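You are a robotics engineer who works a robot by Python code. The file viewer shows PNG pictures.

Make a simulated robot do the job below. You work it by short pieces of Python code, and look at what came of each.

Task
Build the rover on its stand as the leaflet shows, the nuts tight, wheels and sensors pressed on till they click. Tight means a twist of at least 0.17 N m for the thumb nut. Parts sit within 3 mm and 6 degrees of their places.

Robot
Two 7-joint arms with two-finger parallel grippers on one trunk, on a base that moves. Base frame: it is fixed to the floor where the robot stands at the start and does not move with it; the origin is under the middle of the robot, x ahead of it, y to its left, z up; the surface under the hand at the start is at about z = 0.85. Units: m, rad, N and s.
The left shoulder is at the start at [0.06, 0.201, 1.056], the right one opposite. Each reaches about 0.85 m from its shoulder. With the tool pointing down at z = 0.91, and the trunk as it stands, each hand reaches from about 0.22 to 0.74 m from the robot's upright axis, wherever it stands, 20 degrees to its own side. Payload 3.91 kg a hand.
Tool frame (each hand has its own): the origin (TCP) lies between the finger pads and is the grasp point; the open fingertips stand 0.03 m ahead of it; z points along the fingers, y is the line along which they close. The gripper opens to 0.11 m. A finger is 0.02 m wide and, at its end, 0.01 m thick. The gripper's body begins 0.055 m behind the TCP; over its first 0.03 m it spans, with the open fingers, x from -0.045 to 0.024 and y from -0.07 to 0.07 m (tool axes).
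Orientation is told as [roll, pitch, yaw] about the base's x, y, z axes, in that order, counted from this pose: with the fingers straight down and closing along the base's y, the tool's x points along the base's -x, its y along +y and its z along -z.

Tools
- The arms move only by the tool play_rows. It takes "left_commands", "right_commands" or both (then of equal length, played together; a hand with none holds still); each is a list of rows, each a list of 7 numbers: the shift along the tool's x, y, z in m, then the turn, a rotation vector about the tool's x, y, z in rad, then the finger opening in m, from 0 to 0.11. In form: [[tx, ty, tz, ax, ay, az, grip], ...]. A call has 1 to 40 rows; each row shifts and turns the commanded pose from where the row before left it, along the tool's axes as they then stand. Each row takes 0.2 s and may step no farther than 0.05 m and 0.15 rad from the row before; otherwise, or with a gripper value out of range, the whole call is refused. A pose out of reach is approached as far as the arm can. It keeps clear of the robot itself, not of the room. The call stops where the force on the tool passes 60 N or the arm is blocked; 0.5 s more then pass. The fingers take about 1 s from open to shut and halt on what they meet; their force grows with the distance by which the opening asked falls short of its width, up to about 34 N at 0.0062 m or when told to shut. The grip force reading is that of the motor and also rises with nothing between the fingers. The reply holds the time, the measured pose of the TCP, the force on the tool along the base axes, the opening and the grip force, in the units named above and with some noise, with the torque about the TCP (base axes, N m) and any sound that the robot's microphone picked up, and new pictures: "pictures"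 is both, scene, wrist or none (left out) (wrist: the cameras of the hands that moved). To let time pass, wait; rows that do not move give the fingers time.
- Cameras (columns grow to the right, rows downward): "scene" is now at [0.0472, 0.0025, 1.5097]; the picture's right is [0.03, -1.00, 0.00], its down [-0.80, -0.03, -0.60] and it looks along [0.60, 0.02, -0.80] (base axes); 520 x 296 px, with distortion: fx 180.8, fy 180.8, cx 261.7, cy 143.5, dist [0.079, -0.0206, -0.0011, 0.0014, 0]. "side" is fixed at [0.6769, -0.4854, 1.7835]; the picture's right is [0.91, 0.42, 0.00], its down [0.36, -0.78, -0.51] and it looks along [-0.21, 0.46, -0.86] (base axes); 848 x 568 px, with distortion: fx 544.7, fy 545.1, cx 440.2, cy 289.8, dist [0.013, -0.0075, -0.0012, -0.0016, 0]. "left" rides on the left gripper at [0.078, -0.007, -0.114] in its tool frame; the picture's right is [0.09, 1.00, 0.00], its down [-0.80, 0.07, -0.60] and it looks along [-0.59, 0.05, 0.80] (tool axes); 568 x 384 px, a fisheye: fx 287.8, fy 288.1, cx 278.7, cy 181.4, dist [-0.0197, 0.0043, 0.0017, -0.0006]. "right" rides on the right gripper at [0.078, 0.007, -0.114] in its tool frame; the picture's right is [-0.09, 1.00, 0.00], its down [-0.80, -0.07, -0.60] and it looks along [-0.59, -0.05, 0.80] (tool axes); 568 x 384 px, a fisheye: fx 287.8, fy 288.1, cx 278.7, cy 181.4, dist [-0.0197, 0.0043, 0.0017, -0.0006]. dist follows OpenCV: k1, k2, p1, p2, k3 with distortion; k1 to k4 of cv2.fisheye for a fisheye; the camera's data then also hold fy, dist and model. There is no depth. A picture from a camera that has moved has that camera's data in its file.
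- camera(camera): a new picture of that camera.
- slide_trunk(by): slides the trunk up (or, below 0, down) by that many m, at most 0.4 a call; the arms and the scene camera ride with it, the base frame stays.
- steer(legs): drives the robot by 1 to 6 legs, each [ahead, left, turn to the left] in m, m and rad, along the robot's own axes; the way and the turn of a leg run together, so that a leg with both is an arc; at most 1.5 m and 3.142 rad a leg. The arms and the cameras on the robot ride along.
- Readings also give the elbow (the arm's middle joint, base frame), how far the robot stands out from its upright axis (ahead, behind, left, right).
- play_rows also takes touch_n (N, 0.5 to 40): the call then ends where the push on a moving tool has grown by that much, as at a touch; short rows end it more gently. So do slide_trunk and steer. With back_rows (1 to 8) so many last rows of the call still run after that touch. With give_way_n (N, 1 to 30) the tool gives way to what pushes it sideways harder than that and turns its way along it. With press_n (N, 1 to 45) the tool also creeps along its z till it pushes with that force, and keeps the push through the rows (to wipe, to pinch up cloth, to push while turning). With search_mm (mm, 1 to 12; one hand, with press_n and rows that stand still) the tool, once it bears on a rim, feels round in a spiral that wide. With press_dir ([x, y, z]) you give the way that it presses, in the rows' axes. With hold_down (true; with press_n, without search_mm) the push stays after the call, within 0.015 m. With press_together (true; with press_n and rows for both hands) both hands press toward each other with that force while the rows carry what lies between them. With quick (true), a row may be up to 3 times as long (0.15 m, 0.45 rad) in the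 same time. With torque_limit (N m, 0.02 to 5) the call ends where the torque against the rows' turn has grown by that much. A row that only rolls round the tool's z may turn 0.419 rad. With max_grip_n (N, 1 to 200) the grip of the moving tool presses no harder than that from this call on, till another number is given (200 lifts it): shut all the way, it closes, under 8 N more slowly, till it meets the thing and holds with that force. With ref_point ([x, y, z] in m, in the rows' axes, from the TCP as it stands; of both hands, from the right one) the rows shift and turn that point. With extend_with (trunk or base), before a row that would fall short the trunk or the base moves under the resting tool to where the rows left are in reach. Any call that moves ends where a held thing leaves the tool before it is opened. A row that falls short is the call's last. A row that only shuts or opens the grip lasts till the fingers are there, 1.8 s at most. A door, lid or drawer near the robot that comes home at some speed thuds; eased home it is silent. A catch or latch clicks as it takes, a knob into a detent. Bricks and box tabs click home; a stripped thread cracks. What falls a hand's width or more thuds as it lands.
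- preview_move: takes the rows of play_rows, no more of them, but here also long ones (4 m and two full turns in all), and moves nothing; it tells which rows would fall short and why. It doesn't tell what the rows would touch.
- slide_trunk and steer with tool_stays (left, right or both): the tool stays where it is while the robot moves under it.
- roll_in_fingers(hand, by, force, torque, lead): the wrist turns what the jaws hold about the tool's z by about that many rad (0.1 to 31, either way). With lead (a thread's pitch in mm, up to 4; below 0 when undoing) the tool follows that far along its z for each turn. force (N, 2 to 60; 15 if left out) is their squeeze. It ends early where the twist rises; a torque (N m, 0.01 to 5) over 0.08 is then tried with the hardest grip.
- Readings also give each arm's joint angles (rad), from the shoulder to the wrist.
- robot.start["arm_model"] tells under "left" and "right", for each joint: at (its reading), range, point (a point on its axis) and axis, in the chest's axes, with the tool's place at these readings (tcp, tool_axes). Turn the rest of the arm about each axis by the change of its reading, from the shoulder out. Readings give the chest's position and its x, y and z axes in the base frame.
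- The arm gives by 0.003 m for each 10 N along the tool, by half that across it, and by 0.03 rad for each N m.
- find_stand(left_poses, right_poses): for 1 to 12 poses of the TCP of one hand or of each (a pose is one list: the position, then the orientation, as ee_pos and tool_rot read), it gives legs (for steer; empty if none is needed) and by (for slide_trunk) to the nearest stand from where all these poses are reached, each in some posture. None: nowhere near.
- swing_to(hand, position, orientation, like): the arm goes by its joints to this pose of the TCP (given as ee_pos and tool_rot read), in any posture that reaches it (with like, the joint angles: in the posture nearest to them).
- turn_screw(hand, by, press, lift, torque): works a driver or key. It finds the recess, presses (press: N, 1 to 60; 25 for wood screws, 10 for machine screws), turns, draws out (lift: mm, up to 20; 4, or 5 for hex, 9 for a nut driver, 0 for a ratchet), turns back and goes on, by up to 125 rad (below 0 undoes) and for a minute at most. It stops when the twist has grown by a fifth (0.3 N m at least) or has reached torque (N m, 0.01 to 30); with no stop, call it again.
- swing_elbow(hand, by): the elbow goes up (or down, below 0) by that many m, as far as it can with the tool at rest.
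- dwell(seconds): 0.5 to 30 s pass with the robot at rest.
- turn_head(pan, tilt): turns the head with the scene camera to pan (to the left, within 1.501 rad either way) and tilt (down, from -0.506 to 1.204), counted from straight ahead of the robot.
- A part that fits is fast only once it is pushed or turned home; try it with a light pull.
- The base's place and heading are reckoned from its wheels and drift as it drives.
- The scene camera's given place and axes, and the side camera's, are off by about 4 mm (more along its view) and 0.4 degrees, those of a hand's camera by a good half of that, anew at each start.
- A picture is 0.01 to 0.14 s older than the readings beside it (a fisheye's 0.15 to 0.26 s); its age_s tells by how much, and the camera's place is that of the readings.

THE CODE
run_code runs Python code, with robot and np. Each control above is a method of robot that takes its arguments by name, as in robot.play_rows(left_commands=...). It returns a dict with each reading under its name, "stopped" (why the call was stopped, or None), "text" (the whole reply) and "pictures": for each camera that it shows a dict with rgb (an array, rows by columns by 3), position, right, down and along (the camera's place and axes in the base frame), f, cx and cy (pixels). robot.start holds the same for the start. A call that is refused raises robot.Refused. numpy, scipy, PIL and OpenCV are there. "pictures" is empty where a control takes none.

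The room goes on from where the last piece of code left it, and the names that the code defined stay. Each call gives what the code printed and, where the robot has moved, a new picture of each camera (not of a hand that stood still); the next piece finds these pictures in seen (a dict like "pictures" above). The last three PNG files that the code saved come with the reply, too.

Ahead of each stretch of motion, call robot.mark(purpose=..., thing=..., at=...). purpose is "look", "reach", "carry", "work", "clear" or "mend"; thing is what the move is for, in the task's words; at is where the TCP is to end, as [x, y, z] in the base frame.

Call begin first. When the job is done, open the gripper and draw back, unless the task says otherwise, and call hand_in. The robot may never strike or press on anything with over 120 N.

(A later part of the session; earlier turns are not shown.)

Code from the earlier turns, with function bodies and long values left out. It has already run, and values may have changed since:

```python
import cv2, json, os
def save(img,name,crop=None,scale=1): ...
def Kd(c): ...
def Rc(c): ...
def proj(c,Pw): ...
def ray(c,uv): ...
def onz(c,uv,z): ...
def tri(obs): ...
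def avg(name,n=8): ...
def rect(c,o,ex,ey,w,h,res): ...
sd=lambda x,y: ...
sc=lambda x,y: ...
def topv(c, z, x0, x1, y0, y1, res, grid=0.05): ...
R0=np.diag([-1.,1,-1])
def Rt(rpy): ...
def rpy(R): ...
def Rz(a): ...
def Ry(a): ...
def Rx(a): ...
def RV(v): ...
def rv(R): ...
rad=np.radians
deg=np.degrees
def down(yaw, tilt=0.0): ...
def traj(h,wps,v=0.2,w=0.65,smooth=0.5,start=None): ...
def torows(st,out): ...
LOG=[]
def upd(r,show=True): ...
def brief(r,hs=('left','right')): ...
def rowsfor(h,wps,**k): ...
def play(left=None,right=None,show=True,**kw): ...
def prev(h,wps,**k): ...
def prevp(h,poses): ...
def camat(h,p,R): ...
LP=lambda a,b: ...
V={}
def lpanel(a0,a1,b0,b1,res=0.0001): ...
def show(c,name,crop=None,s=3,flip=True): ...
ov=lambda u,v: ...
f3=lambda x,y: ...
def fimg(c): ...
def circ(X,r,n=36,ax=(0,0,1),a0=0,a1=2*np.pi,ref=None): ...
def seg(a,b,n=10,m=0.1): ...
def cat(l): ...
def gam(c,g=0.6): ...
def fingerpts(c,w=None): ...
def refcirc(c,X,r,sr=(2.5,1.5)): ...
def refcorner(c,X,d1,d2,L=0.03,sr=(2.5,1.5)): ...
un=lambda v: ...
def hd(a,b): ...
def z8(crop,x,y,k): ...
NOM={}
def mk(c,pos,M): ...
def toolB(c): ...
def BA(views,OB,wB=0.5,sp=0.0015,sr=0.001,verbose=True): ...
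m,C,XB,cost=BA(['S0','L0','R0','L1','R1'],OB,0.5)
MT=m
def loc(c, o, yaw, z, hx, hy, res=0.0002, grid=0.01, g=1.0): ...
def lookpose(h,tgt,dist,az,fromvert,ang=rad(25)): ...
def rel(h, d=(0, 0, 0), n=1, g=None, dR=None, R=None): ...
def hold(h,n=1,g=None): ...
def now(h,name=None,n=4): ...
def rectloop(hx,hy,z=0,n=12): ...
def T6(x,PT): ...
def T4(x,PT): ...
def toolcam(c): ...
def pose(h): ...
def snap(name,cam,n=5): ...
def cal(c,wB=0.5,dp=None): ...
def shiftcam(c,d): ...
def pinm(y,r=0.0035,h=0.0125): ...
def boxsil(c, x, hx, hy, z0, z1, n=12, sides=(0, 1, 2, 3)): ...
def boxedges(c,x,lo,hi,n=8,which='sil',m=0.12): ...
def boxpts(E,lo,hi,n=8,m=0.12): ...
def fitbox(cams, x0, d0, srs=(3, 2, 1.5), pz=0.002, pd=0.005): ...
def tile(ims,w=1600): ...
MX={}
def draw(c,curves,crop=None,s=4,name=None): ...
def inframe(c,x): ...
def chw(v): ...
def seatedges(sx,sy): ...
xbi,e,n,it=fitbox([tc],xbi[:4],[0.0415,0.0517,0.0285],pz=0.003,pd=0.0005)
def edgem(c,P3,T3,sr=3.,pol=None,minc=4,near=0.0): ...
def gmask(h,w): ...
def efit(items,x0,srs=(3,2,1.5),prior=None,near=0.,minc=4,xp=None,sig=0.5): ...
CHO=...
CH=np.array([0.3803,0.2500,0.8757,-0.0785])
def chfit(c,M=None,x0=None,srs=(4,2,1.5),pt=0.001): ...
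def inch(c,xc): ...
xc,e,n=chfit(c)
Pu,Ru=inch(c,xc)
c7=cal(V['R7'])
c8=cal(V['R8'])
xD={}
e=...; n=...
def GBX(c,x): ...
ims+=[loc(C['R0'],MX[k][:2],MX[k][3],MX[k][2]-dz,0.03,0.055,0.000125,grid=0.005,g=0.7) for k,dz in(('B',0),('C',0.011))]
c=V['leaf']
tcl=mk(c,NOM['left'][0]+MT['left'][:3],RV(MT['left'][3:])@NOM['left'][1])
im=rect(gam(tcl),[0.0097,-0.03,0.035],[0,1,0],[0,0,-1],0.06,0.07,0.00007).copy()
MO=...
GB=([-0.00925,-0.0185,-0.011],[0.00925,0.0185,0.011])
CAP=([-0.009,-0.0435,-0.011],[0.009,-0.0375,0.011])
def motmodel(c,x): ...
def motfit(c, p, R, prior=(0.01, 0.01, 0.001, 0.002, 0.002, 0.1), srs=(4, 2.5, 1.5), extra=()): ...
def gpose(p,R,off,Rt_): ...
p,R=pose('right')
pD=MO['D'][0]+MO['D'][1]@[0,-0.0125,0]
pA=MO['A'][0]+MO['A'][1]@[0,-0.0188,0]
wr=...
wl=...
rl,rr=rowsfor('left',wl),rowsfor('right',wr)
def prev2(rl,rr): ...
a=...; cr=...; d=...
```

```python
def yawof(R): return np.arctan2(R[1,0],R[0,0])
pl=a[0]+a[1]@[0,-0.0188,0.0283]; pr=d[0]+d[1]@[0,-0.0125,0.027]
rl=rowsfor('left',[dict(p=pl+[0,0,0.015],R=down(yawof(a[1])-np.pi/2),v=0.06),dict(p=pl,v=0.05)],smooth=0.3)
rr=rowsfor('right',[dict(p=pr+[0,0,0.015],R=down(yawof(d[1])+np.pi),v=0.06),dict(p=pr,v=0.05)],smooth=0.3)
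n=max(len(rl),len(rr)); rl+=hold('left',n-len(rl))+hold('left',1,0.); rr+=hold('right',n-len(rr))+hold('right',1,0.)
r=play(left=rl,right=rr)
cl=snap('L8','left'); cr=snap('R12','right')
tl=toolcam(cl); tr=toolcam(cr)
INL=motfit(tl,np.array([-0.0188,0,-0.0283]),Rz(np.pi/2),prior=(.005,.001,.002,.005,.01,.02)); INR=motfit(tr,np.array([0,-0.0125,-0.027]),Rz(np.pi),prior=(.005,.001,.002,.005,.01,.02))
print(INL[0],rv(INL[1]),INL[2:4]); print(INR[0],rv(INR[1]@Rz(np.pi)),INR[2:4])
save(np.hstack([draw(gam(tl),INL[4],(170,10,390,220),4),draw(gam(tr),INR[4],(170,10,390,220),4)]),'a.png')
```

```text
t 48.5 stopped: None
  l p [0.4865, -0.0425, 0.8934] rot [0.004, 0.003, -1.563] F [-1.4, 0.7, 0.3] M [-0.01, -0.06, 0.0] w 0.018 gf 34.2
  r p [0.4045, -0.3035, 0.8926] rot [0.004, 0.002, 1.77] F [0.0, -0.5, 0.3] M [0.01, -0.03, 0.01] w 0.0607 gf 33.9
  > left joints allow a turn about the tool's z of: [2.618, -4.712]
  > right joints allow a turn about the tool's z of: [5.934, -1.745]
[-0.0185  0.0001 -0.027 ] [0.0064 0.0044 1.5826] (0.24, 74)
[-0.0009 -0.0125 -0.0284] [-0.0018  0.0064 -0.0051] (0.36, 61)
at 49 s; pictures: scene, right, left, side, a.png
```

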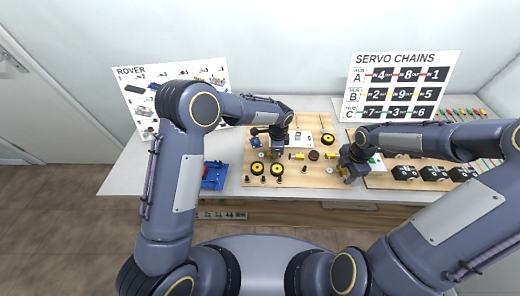

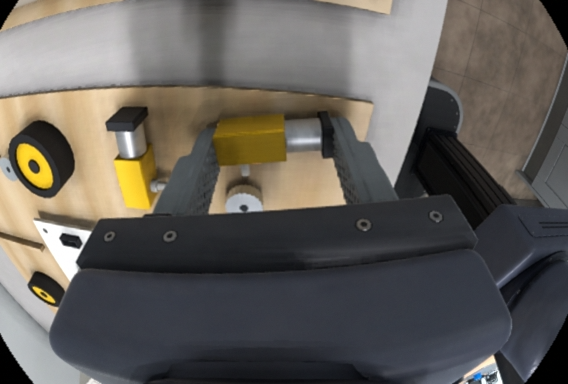

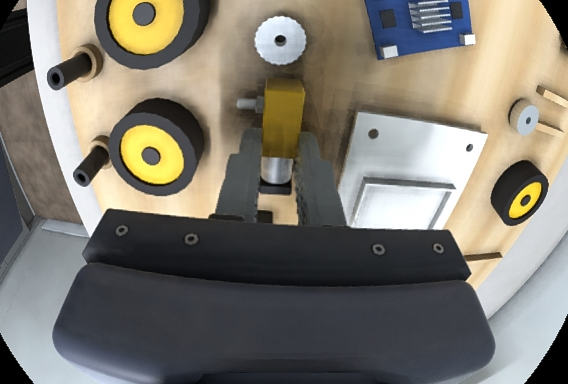

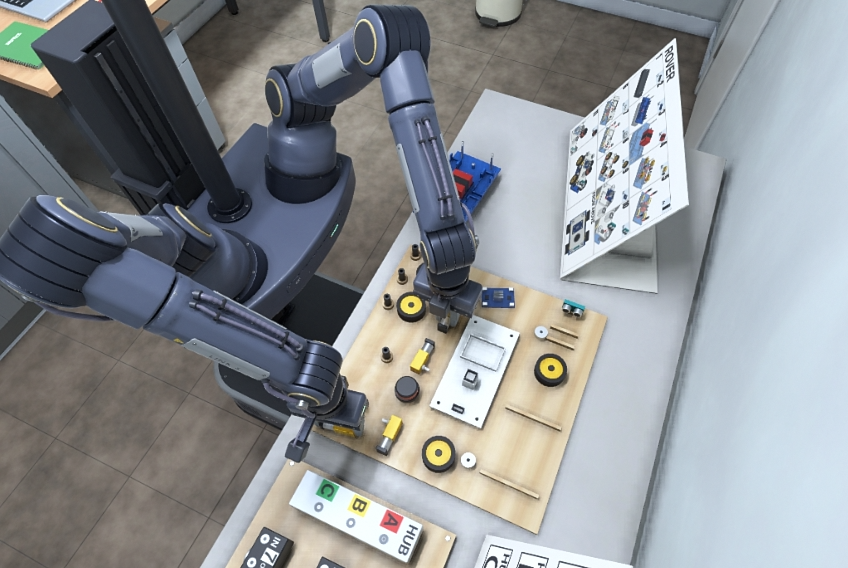

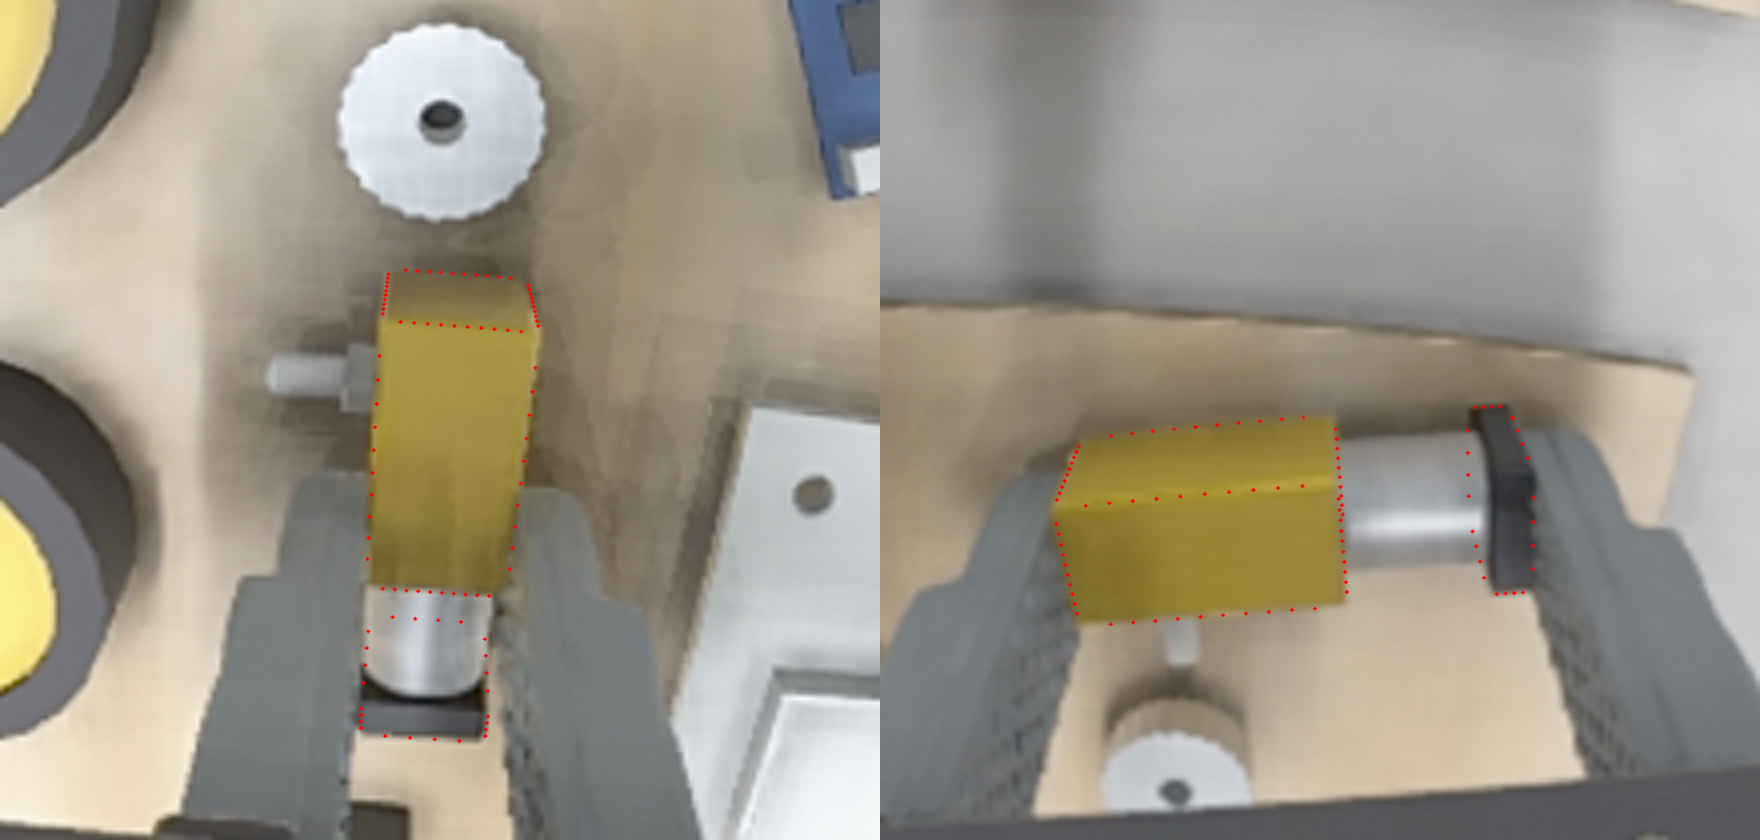

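```python
def chmodel(c,x=None):
    x=[*CH[:3],0,0,CH[3]] if x is None else x; cl=RV(x[3:6]).T@(c['position']-np.array(x[:3])); l=[]; th=-0.003
    for sy in(-1,1):
        z=th if cl[1]*sy>0.1 else 0; l.append(seg([-0.055,sy*0.1,z],[0.055,sy*0.1,z],26,0.03))
    for sx in(-1,1):
        out=cl[0]*sx>0.055
        for sy in(-1,1):
            l.append(seg([sx*0.055,sy*0.077,th*out],[sx*0.055,sy*0.1,th*out],8))
            l.append(seg([sx*0.055,sy*0.005,th],[sx*0.055,sy*0.072,th],12) if out else seg([sx*0.0546,sy*0.008,0.007],[sx*0.0546,sy*0.04,0.007],7))
    return cat(l)
def chfit(c,x0=None,srs=(5,2.5,1.5),pt=0.001,M=None):
    M=chmodel(c) if M is None else M
    x,e,n=efit([(c,lambda x:T6(x,M),'blue')],[*CH[:3],0,0,CH[3]] if x0 is None else x0,srs=srs,prior=[.01,.01,.002,pt,pt,.01]); return x,e,n,T6(x,M)
SEAT={'NL':(np.array([-0.04235,0.05135,0.011]),np.eye(3)),'FR':(np.array([0.04235,-0.05135,0.011]),Rz(np.pi)),
      'FL':(np.array([0.04235,0.05135,0.011]),Ry(np.pi)),'NR':(np.array([-0.04235,-0.05135,0.011]),Rx(np.pi))}
def toolfor(pw,Rw,IN):
    Ru=Rw@IN[1].T; return pw-Ru@IN[0],Ru@R0
def seatpose(k,IN,dz=0.,xc=None):
    o,Rc_=(CH[:3],Rz(CH[3])) if xc is None else (xc[:3],RV(xc[3:6]))
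    return toolfor(o+Rc_@(SEAT[k][0]+[0,0,dz]),Rc_@SEAT[k][1],IN)
INL=(INL[0],Rz(yawof(INL[1])))
pg,Rg=seatpose('NL',INL,0.028); p,R=pose('left'); q,Q=pose('right')
RH=Rx(np.pi/2)@down(0); PH=np.array([0.43,-0.05,1.05])
wl=[dict(p=p+[0,0,0.05],v=0.1),dict(p=[p[0]-0.02,p[1]+0.04,0.99]),dict(p=pg+[0.01,-0.025,0.05],R=Rg),dict(p=pg+[0,0,0.02],v=0.1),dict(p=pg,v=0.06)]
wr=[dict(p=q+[0,0,0.05],v=0.1),dict(p=[0.41,-0.27,1.0],R=Rx(0.15)@down(rad(85))),dict(p=PH,R=RH)]
rl,rr=rowsfor('left',wl),rowsfor('right',wr,w=0.7)
if prev2(rl,rr):
    robot.mark(purpose='carry',thing='motors',at=(pg-[0,0,0.028]).tolist())
    r=play(left=rl,right=rr)
def seatcheck(h,k,IN,name):
    c0=snap(name,h); c=cal(c0); xc,e,n,M=chfit(c); t=toolcam(c0)
    I2=motfit(t,IN[0],IN[1],prior=(.002,.001,.001,.003,.005,.01),srs=(2.5,1.5))
    Pu,Ru=inch(c,xc); pm=Pu+Ru@I2[0]; Rm=Ru@I2[1]
    err=pm-SEAT[k][0]; er=rv(Rm@SEAT[k][1].T)
    print('chassis',xc,e,n,'in hand',I2[0],I2[2:4]); print('motor - seat',err,'rot',er,' cap end',err+np.cross(er,SEAT[k][1]@[0,-0.04,0]))
    Rw=RV(xc[3:]); sx,sy=np.sign(SEAT[k][0][:2])
    rim=cat([seg([sx*a_,sy*b_,0.007],[sx*c_,sy*d_,0.007],10) for a_,b_,c_,d_ in((.0322,.0072,.0322,.0705),(.0525,.0072,.0525,.0705),(.0322,.0072,.0525,.0072),(.0322,.0705,.0525,.0705))])
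    mm=I2[4][0]; mw=(c['P']+mm[0]@(c['R']@R0).T,mm[1])
    draw(gam(c),[M,T6(xc,rim),mw],(100,0,480,225),4,'a.png')
    return err,er,xc,I2,c
sc=seatcheck('left','NL',INL,'L9')
```

```text
22 every row is in reach
t 54.0 stopped: None
  l p [0.3395, 0.2879, 0.9418] rot [0.0, -0.002, -1.653] F [-0.3, -0.6, -0.4] M [0.0, -0.01, 0.03] w 0.018 gf 34.0
  r p [0.4291, -0.0508, 1.0502] rot [1.575, -0.005, -0.005] F [-0.2, -0.2, 0.6] M [-0.02, -0.02, -0.01] w 0.0607 gf 33.4
  > left joints allow a turn about the tool's z of: [1.571, -6.109]
  > right joints allow a turn about the tool's z of: [4.014, -3.84]
chassis [ 0.3799  0.2498  0.8772 -0.     -0.     -0.0787] 0.08 56 in hand [-0.0185  0.0001 -0.0268] (0.17, 75)
motor - seat [-0.0012  0.0012  0.0262] rot [0.0008 0.0014 0.0105]  cap end [-0.0007  0.0012  0.0262]
at 54 s; pictures: scene, right, left, side, a.png
```

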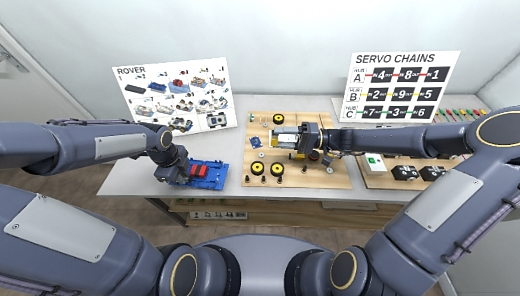

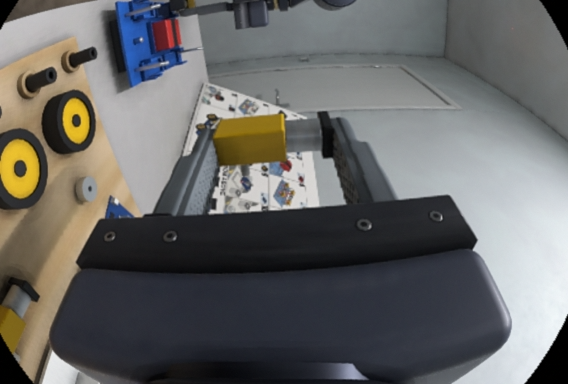

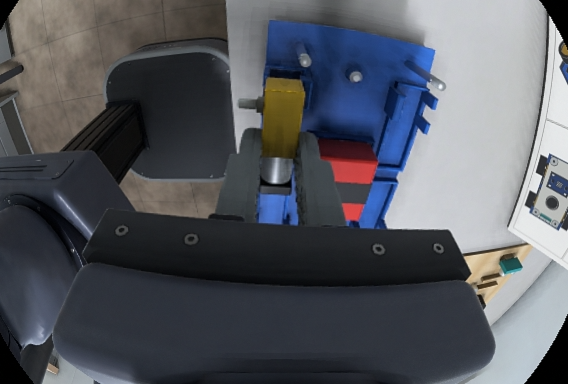

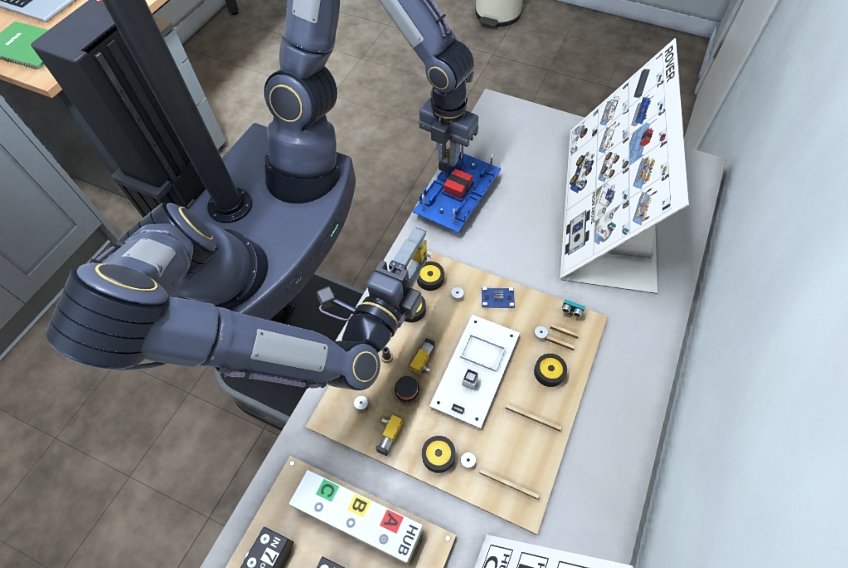

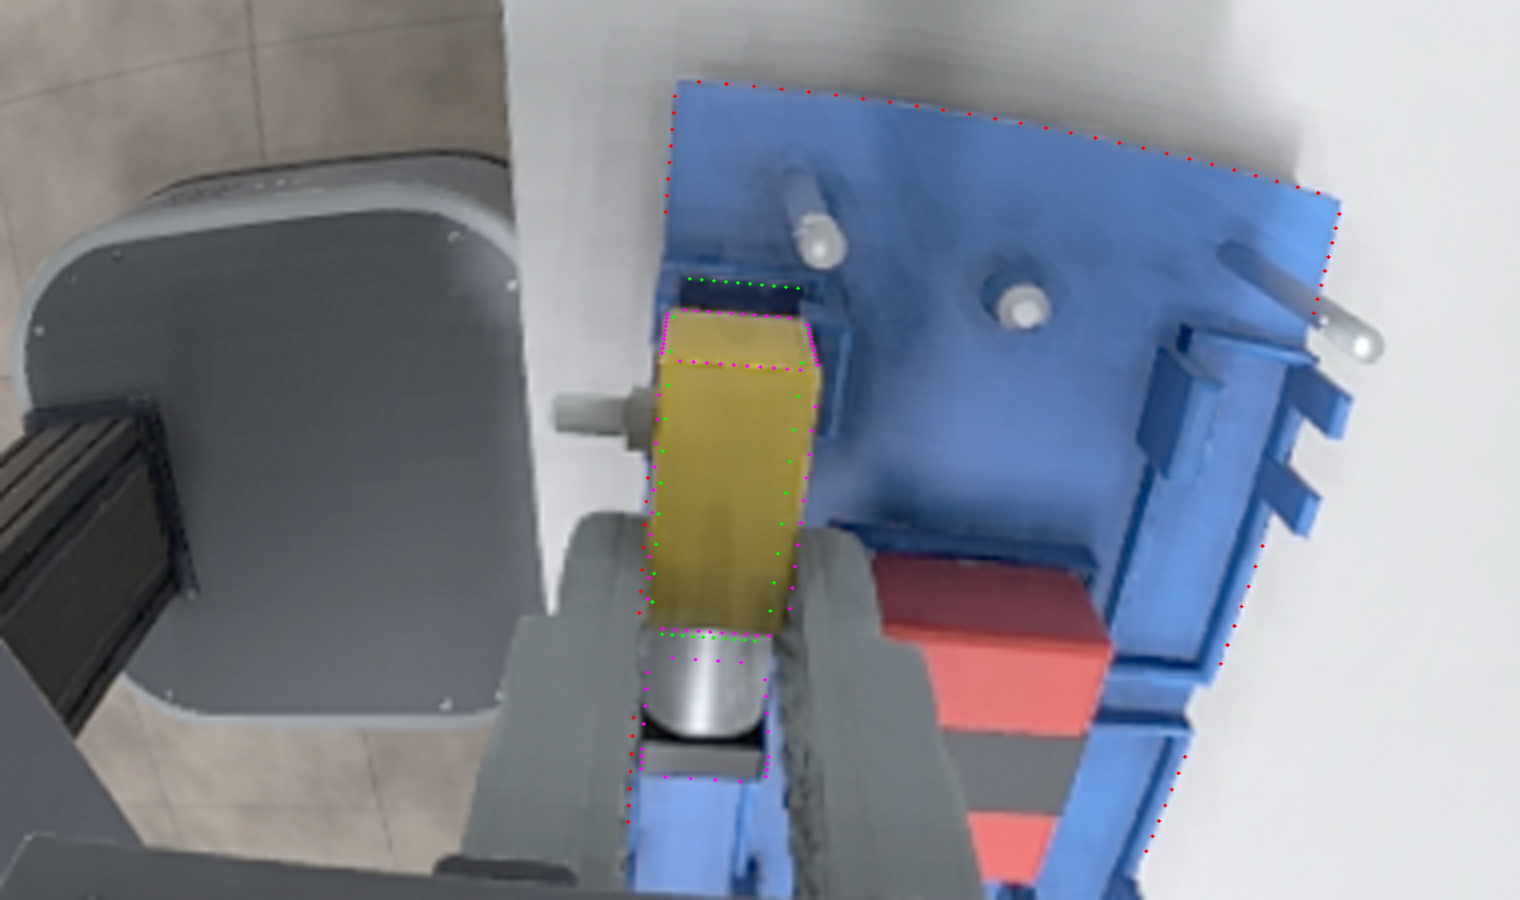

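```python
def seatdown(h,k,sc,touch=4,extra=0.002,gain=1.0,stopat=None):
    err,er,xc,I2,c=sc; Rw=RV(xc[3:6]); Pu,Ru=inch(c,xc); pm=Pu+Ru@I2[0]
    dr=-np.array([0,0,er[2]])*0.8
    d=-err-np.cross(dr,pm-Pu); dz=d[2]; 
    first=np.array([gain*d[0],gain*d[1],-0.002]); rest=(dz+0.002-extra) if stopat is None else dz+0.002+stopat
    rows=rel(h,Rw@first,2,dR=Rw@dr)+rel(h,(0,0,rest),int(np.ceil(-rest/0.004)))
    return play(**{h:rows},touch_n=touch)
r=seatdown('left','NL',sc)
sc=seatcheck('left','NL',sc[3],'L10')
```

```text
t 56.1 stopped: stopped in row 8 (left hand): the force on the tool changed by as much as was asked; the commanded pose now lies on the row's line, as far along as the tool got
  l p [0.3421, 0.2847, 0.9227] rot [-0.002, -0.001, -1.661] F [0.3, 0.5, -0.8] M [0.04, -0.04, 0.0] w 0.018 gf 34.2
  > left joints allow a turn about the tool's z of: [1.571, -5.934]
  > stopped in row 8 (left hand): the force on the tool changed by as much as was asked; the commanded pose now lies on the row's line, as far along as the tool got
chassis [ 0.3812  0.2494  0.8763  0.     -0.     -0.08  ] 0.07 53 in hand [-0.0186 -0.     -0.0267] (0.24, 76)
motor - seat [ 0.0001 -0.0002  0.0091] rot [0.003  0.0032 0.0057]  cap end [ 0.0003 -0.0002  0.009 ]
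at 56 s; pictures: scene, left, side, a.png
```

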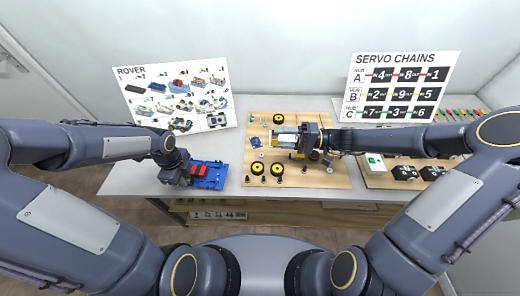

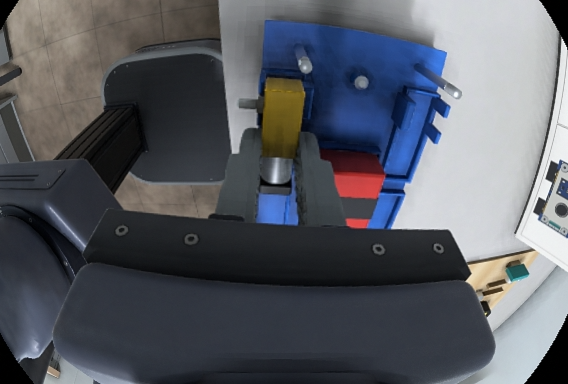

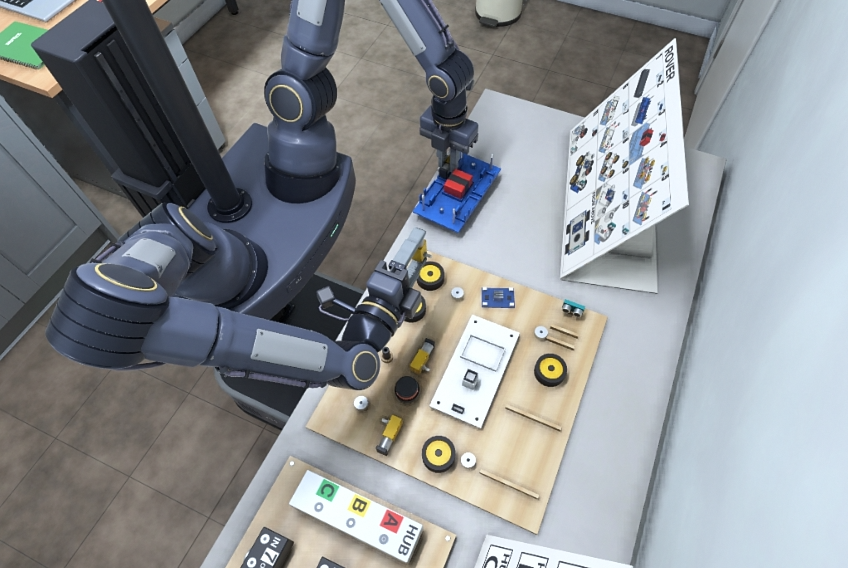

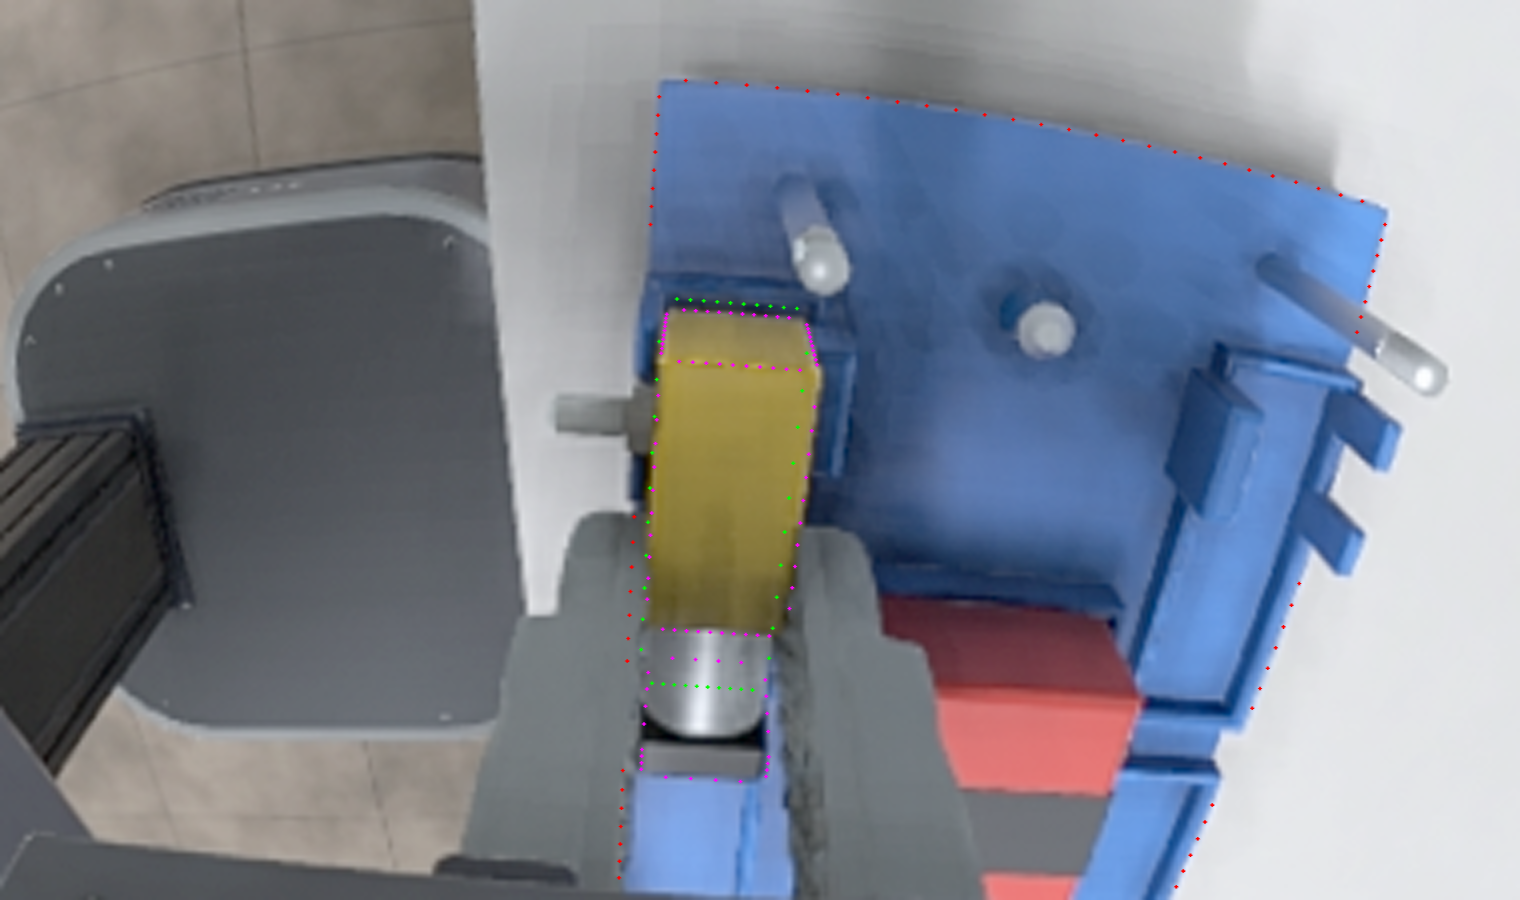

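```python
c=sc[4]; cf=inframe(c,sc[2])
im1=loc(cf,[0.0,0.05],0,0.007,0.065,0.055,0.0001,grid=0.005,g=0.6)
save(np.rot90(im1,-1).copy(),'a.png')
print(cf['position'])
show(gam(c,0.5),'b.png',(245,55,330,135),12)
print(LOG[-1]['text'])
```

```text
[-0.0482  0.1127  0.1596]
clock: 56.1
left_ee_pos: [0.3421, 0.2847, 0.9227]
left_tool_rot: [-0.002, -0.001, -1.661]
left_wrist_force: [0.3, 0.5, -0.8]
left_moment: [0.04, -0.04, 0.0]
left_width: 0.018
left_grip_force: 34.2
left_joint angles: [0.087, 0.223, -0.113, 2.18, -0.485, 0.73, -1.497]
left_elbow: [0.1322, 0.3204, 1.3605]
right_ee_pos: [0.4293, -0.0507, 1.0503]
right_tool_rot: [1.575, -0.005, -0.004]
right_wrist_force: [0.0, 0.0, 0.2]
right_moment: [0.01, -0.03, 0.01]
right_width: 0.0607
right_grip_force: 33.8
right_joint angles: [0.471, 0.665, 0.417, 1.93, 1.101, 1.161, -0.897]
right_elbow: [0.2472, -0.3821, 1.2734]
left joints allow a turn about the tool's z of: [1.571, -5.934]
trunk travel left (down, up): [-0.499, 0.091]
robot x, y, heading: [-0.0012, 0.0, -0.004]
stands out: [0.481, 0.287, 0.388, 0.458]
chest position: [0.001, 0.0006, 1.0554]
chest axes: [[1.0, -0.0001, -0.0017], [0.0001, 1.0, -0.0001], [0.0017, 0.0001, 1.0]]
head pan, tilt: [0.033, 0.922]
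stopped in row 8 (left hand): the force on the tool changed by as much as was asked; the commanded pose now lies on the row's line, as far along as the tool got
at 56 s; pictures: a.png, b.png
```

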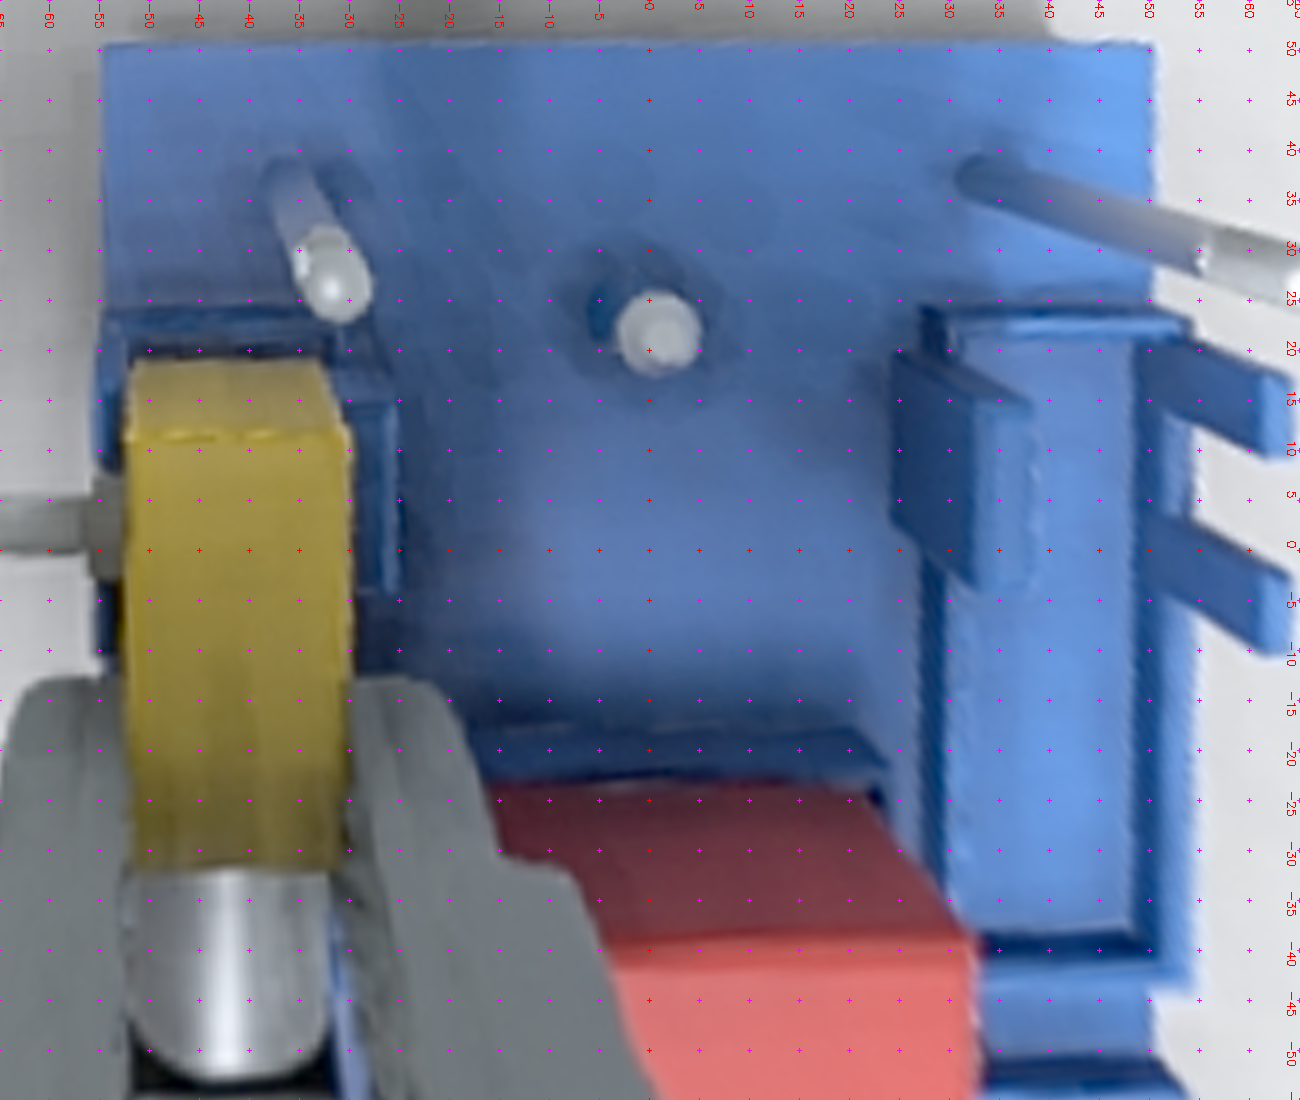

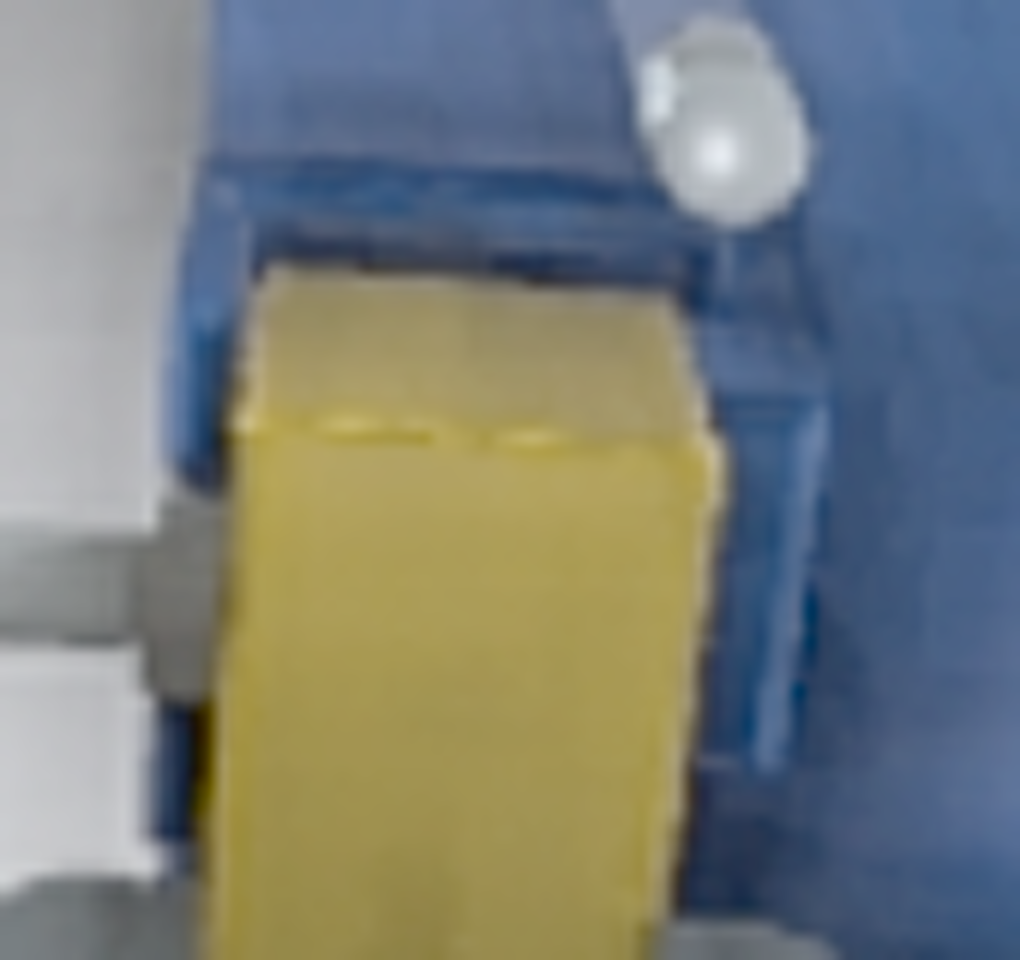

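```python
Rw=Rz(CH[3])
r=play(left=rel('left',Rw@[-0.0001,0.0011,0.0],1)+rel('left',(0,0,-0.011),5),touch_n=4)
sc=seatcheck('left','NL',sc[3],'L11')
```

```text
t 57.9 stopped: stopped in row 6 (left hand): the force on the tool changed by as much as was asked; the commanded pose now lies on the row's line, as far along as the tool got
  l p [0.3409, 0.286, 0.9165] rot [-0.002, -0.001, -1.661] F [0.1, 0.6, -0.7] M [-0.01, 0.01, -0.03] w 0.018 gf 33.8
  > left joints allow a turn about the tool's z of: [1.571, -5.934]
  > stopped in row 6 (left hand): the force on the tool changed by as much as was asked; the commanded pose now lies on the row's line, as far along as the tool got
chassis [ 0.3806  0.2495  0.8767  0.0001 -0.     -0.0813] 0.07 51 in hand [-0.019 -0.    -0.026] (0.35, 76)
motor - seat [-0.0002  0.0008  0.0024] rot [0.0033 0.0037 0.0084]  cap end [0.0001 0.0008 0.0023]
at 58 s; pictures: scene, left, side, a.png
```

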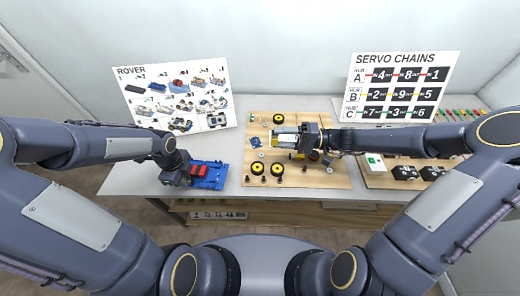

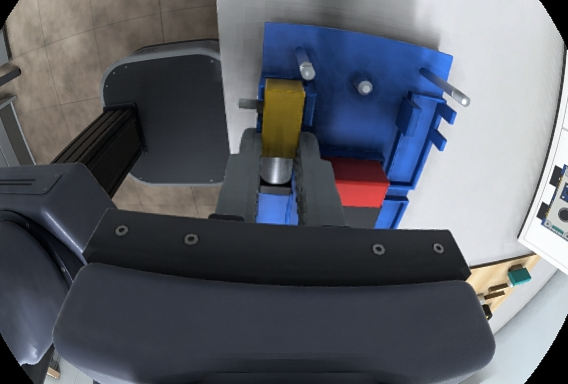

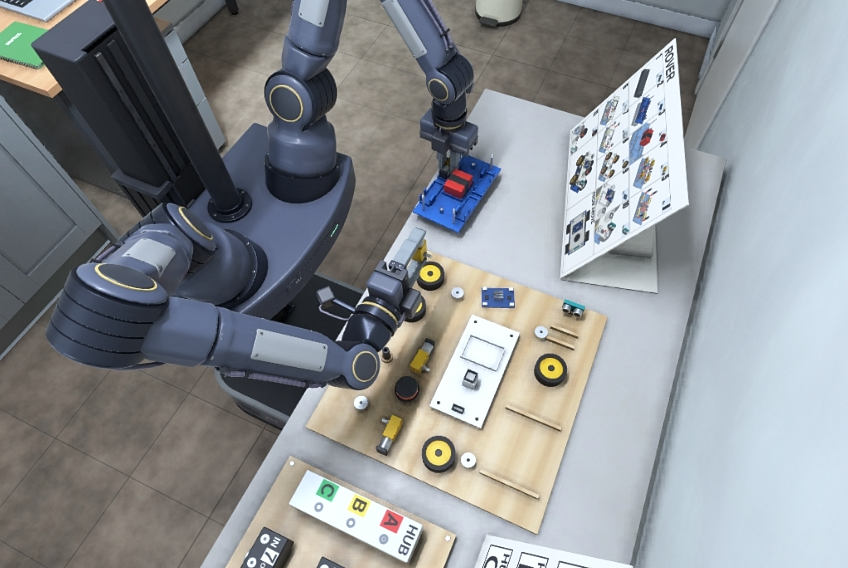

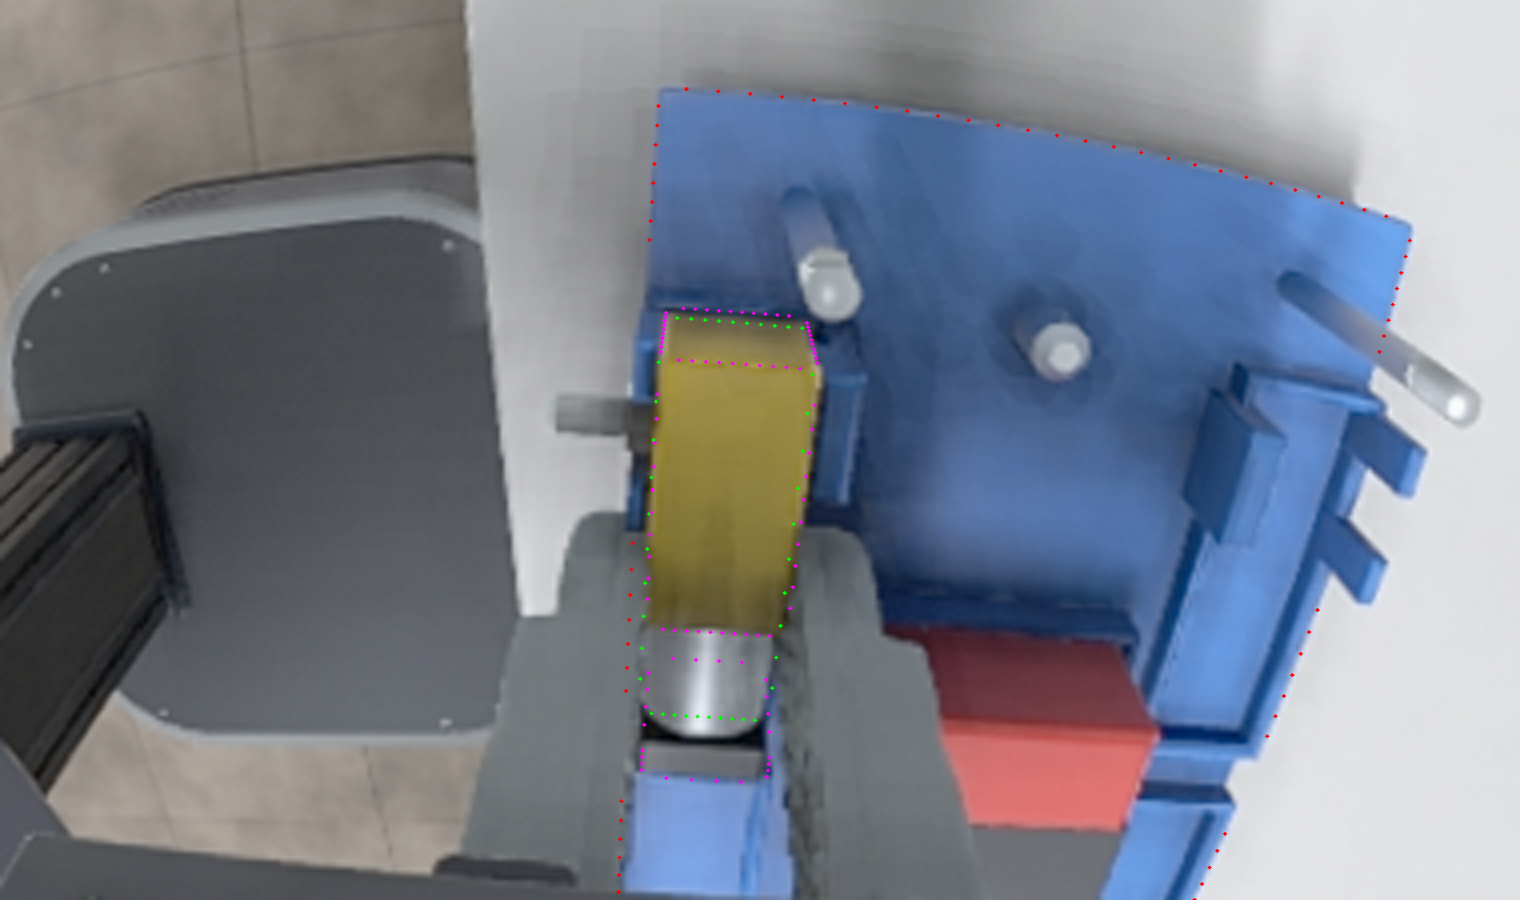

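```python
def held(h,IN):
    p,R=pose(h); Ru=R@R0; return p+Ru@IN[0],Ru@IN[1]
tr=toolcam(snap('R13','right')); INR=motfit(tr,INR[0],INR[1],prior=(.002,.001,.002,.005,.01,.02)); print(INR[0],rv(INR[1]@Rz(np.pi)),INR[2:4])
INW={'NR':(np.array([0.0188,0,-0.0283]),Rz(np.pi/2)@Rx(np.pi)),'FL':(np.array([-0.0188,0,-0.0283]),Rz(np.pi/2)@Ry(np.pi))}
pm,Rm=held('right',INR); pg,Rg=toolfor(pm,Rm,INW['NR']); print(pg,Rg.round(2))
p,R=pose('left'); out=Rz(CH[3])@[-0.0006,0,0]
robot.mark(purpose='clear',thing='motor',at=(p+[0,0,0.05]).tolist())
r=play(left=rel('left',(0,0,-0.0008),1)+hold('left',1,0.0214))
p,R=pose('left')
pre=pg-Rg[:,2]*0.035
wl=[dict(p=p+out+[0,0,0.003],v=0.02),dict(p=p+out+[0,0,0.035],v=0.07),dict(p=p+[0.01,-0.02,0.07],g=0.04),dict(p=pre+[0,0.04,0],R=Rg),dict(p=pre,v=0.08)]
rl=rowsfor('left',wl,w=0.7)
if 'short' not in prev('left',wl,w=0.7)['text']:
    robot.mark(purpose='reach',thing='motor',at=pg.tolist())
    r=play(left=rl)
    cl=cal(snap('L12','left')); cr=cal(snap('R14','right')); snap('S6','side')
    pm,Rm=held('right',INR); a=motfit(cl,pm,Rm,prior=(.005,.005,.005,.005,.005,.005),srs=(6,3,1.5)); print(pm,a[0],rv(a[1]@Rm.T),a[2:4])
    save(np.hstack([draw(gam(cl),a[4],(170,10,390,220),4),draw(gam(cr),[pm],(170,10,390,220),4)]),'a.png')
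```

```text
[-0.001  -0.0125 -0.0284] [-0.0035  0.0107 -0.0028] (0.21, 59)
[0.4283 0.005  1.0565] [[-0.   -1.    0.01]
 [ 0.   -0.01 -1.  ]
 [ 1.   -0.    0.  ]]
t 58.6 stopped: None
  l p [0.3415, 0.2849, 0.9164] rot [-0.004, 0.0, -1.661] F [-0.6, 0.1, 0.9] M [0.05, -0.02, 0.02] w 0.0219 gf 0.1
  > left joints allow a turn about the tool's z of: [1.571, -5.934]
left 32 every row is in reach
t 67.2 stopped: None
  l p [0.4252, 0.0417, 1.0563] rot [-2.675, 1.564, -1.106] F [0.4, -0.1, 0.2] M [-0.02, 0.02, 0.0] w 0.0399 gf 0.2
  > left joints allow a turn about the tool's z of: [1.047, -5.411]
[ 0.4285 -0.0233  1.0377] [ 0.4278 -0.0137  1.0412] [ 0.0029 -0.0042  0.0003] (0.4, 54)
at 67 s; pictures: scene, left, side, a.png
```

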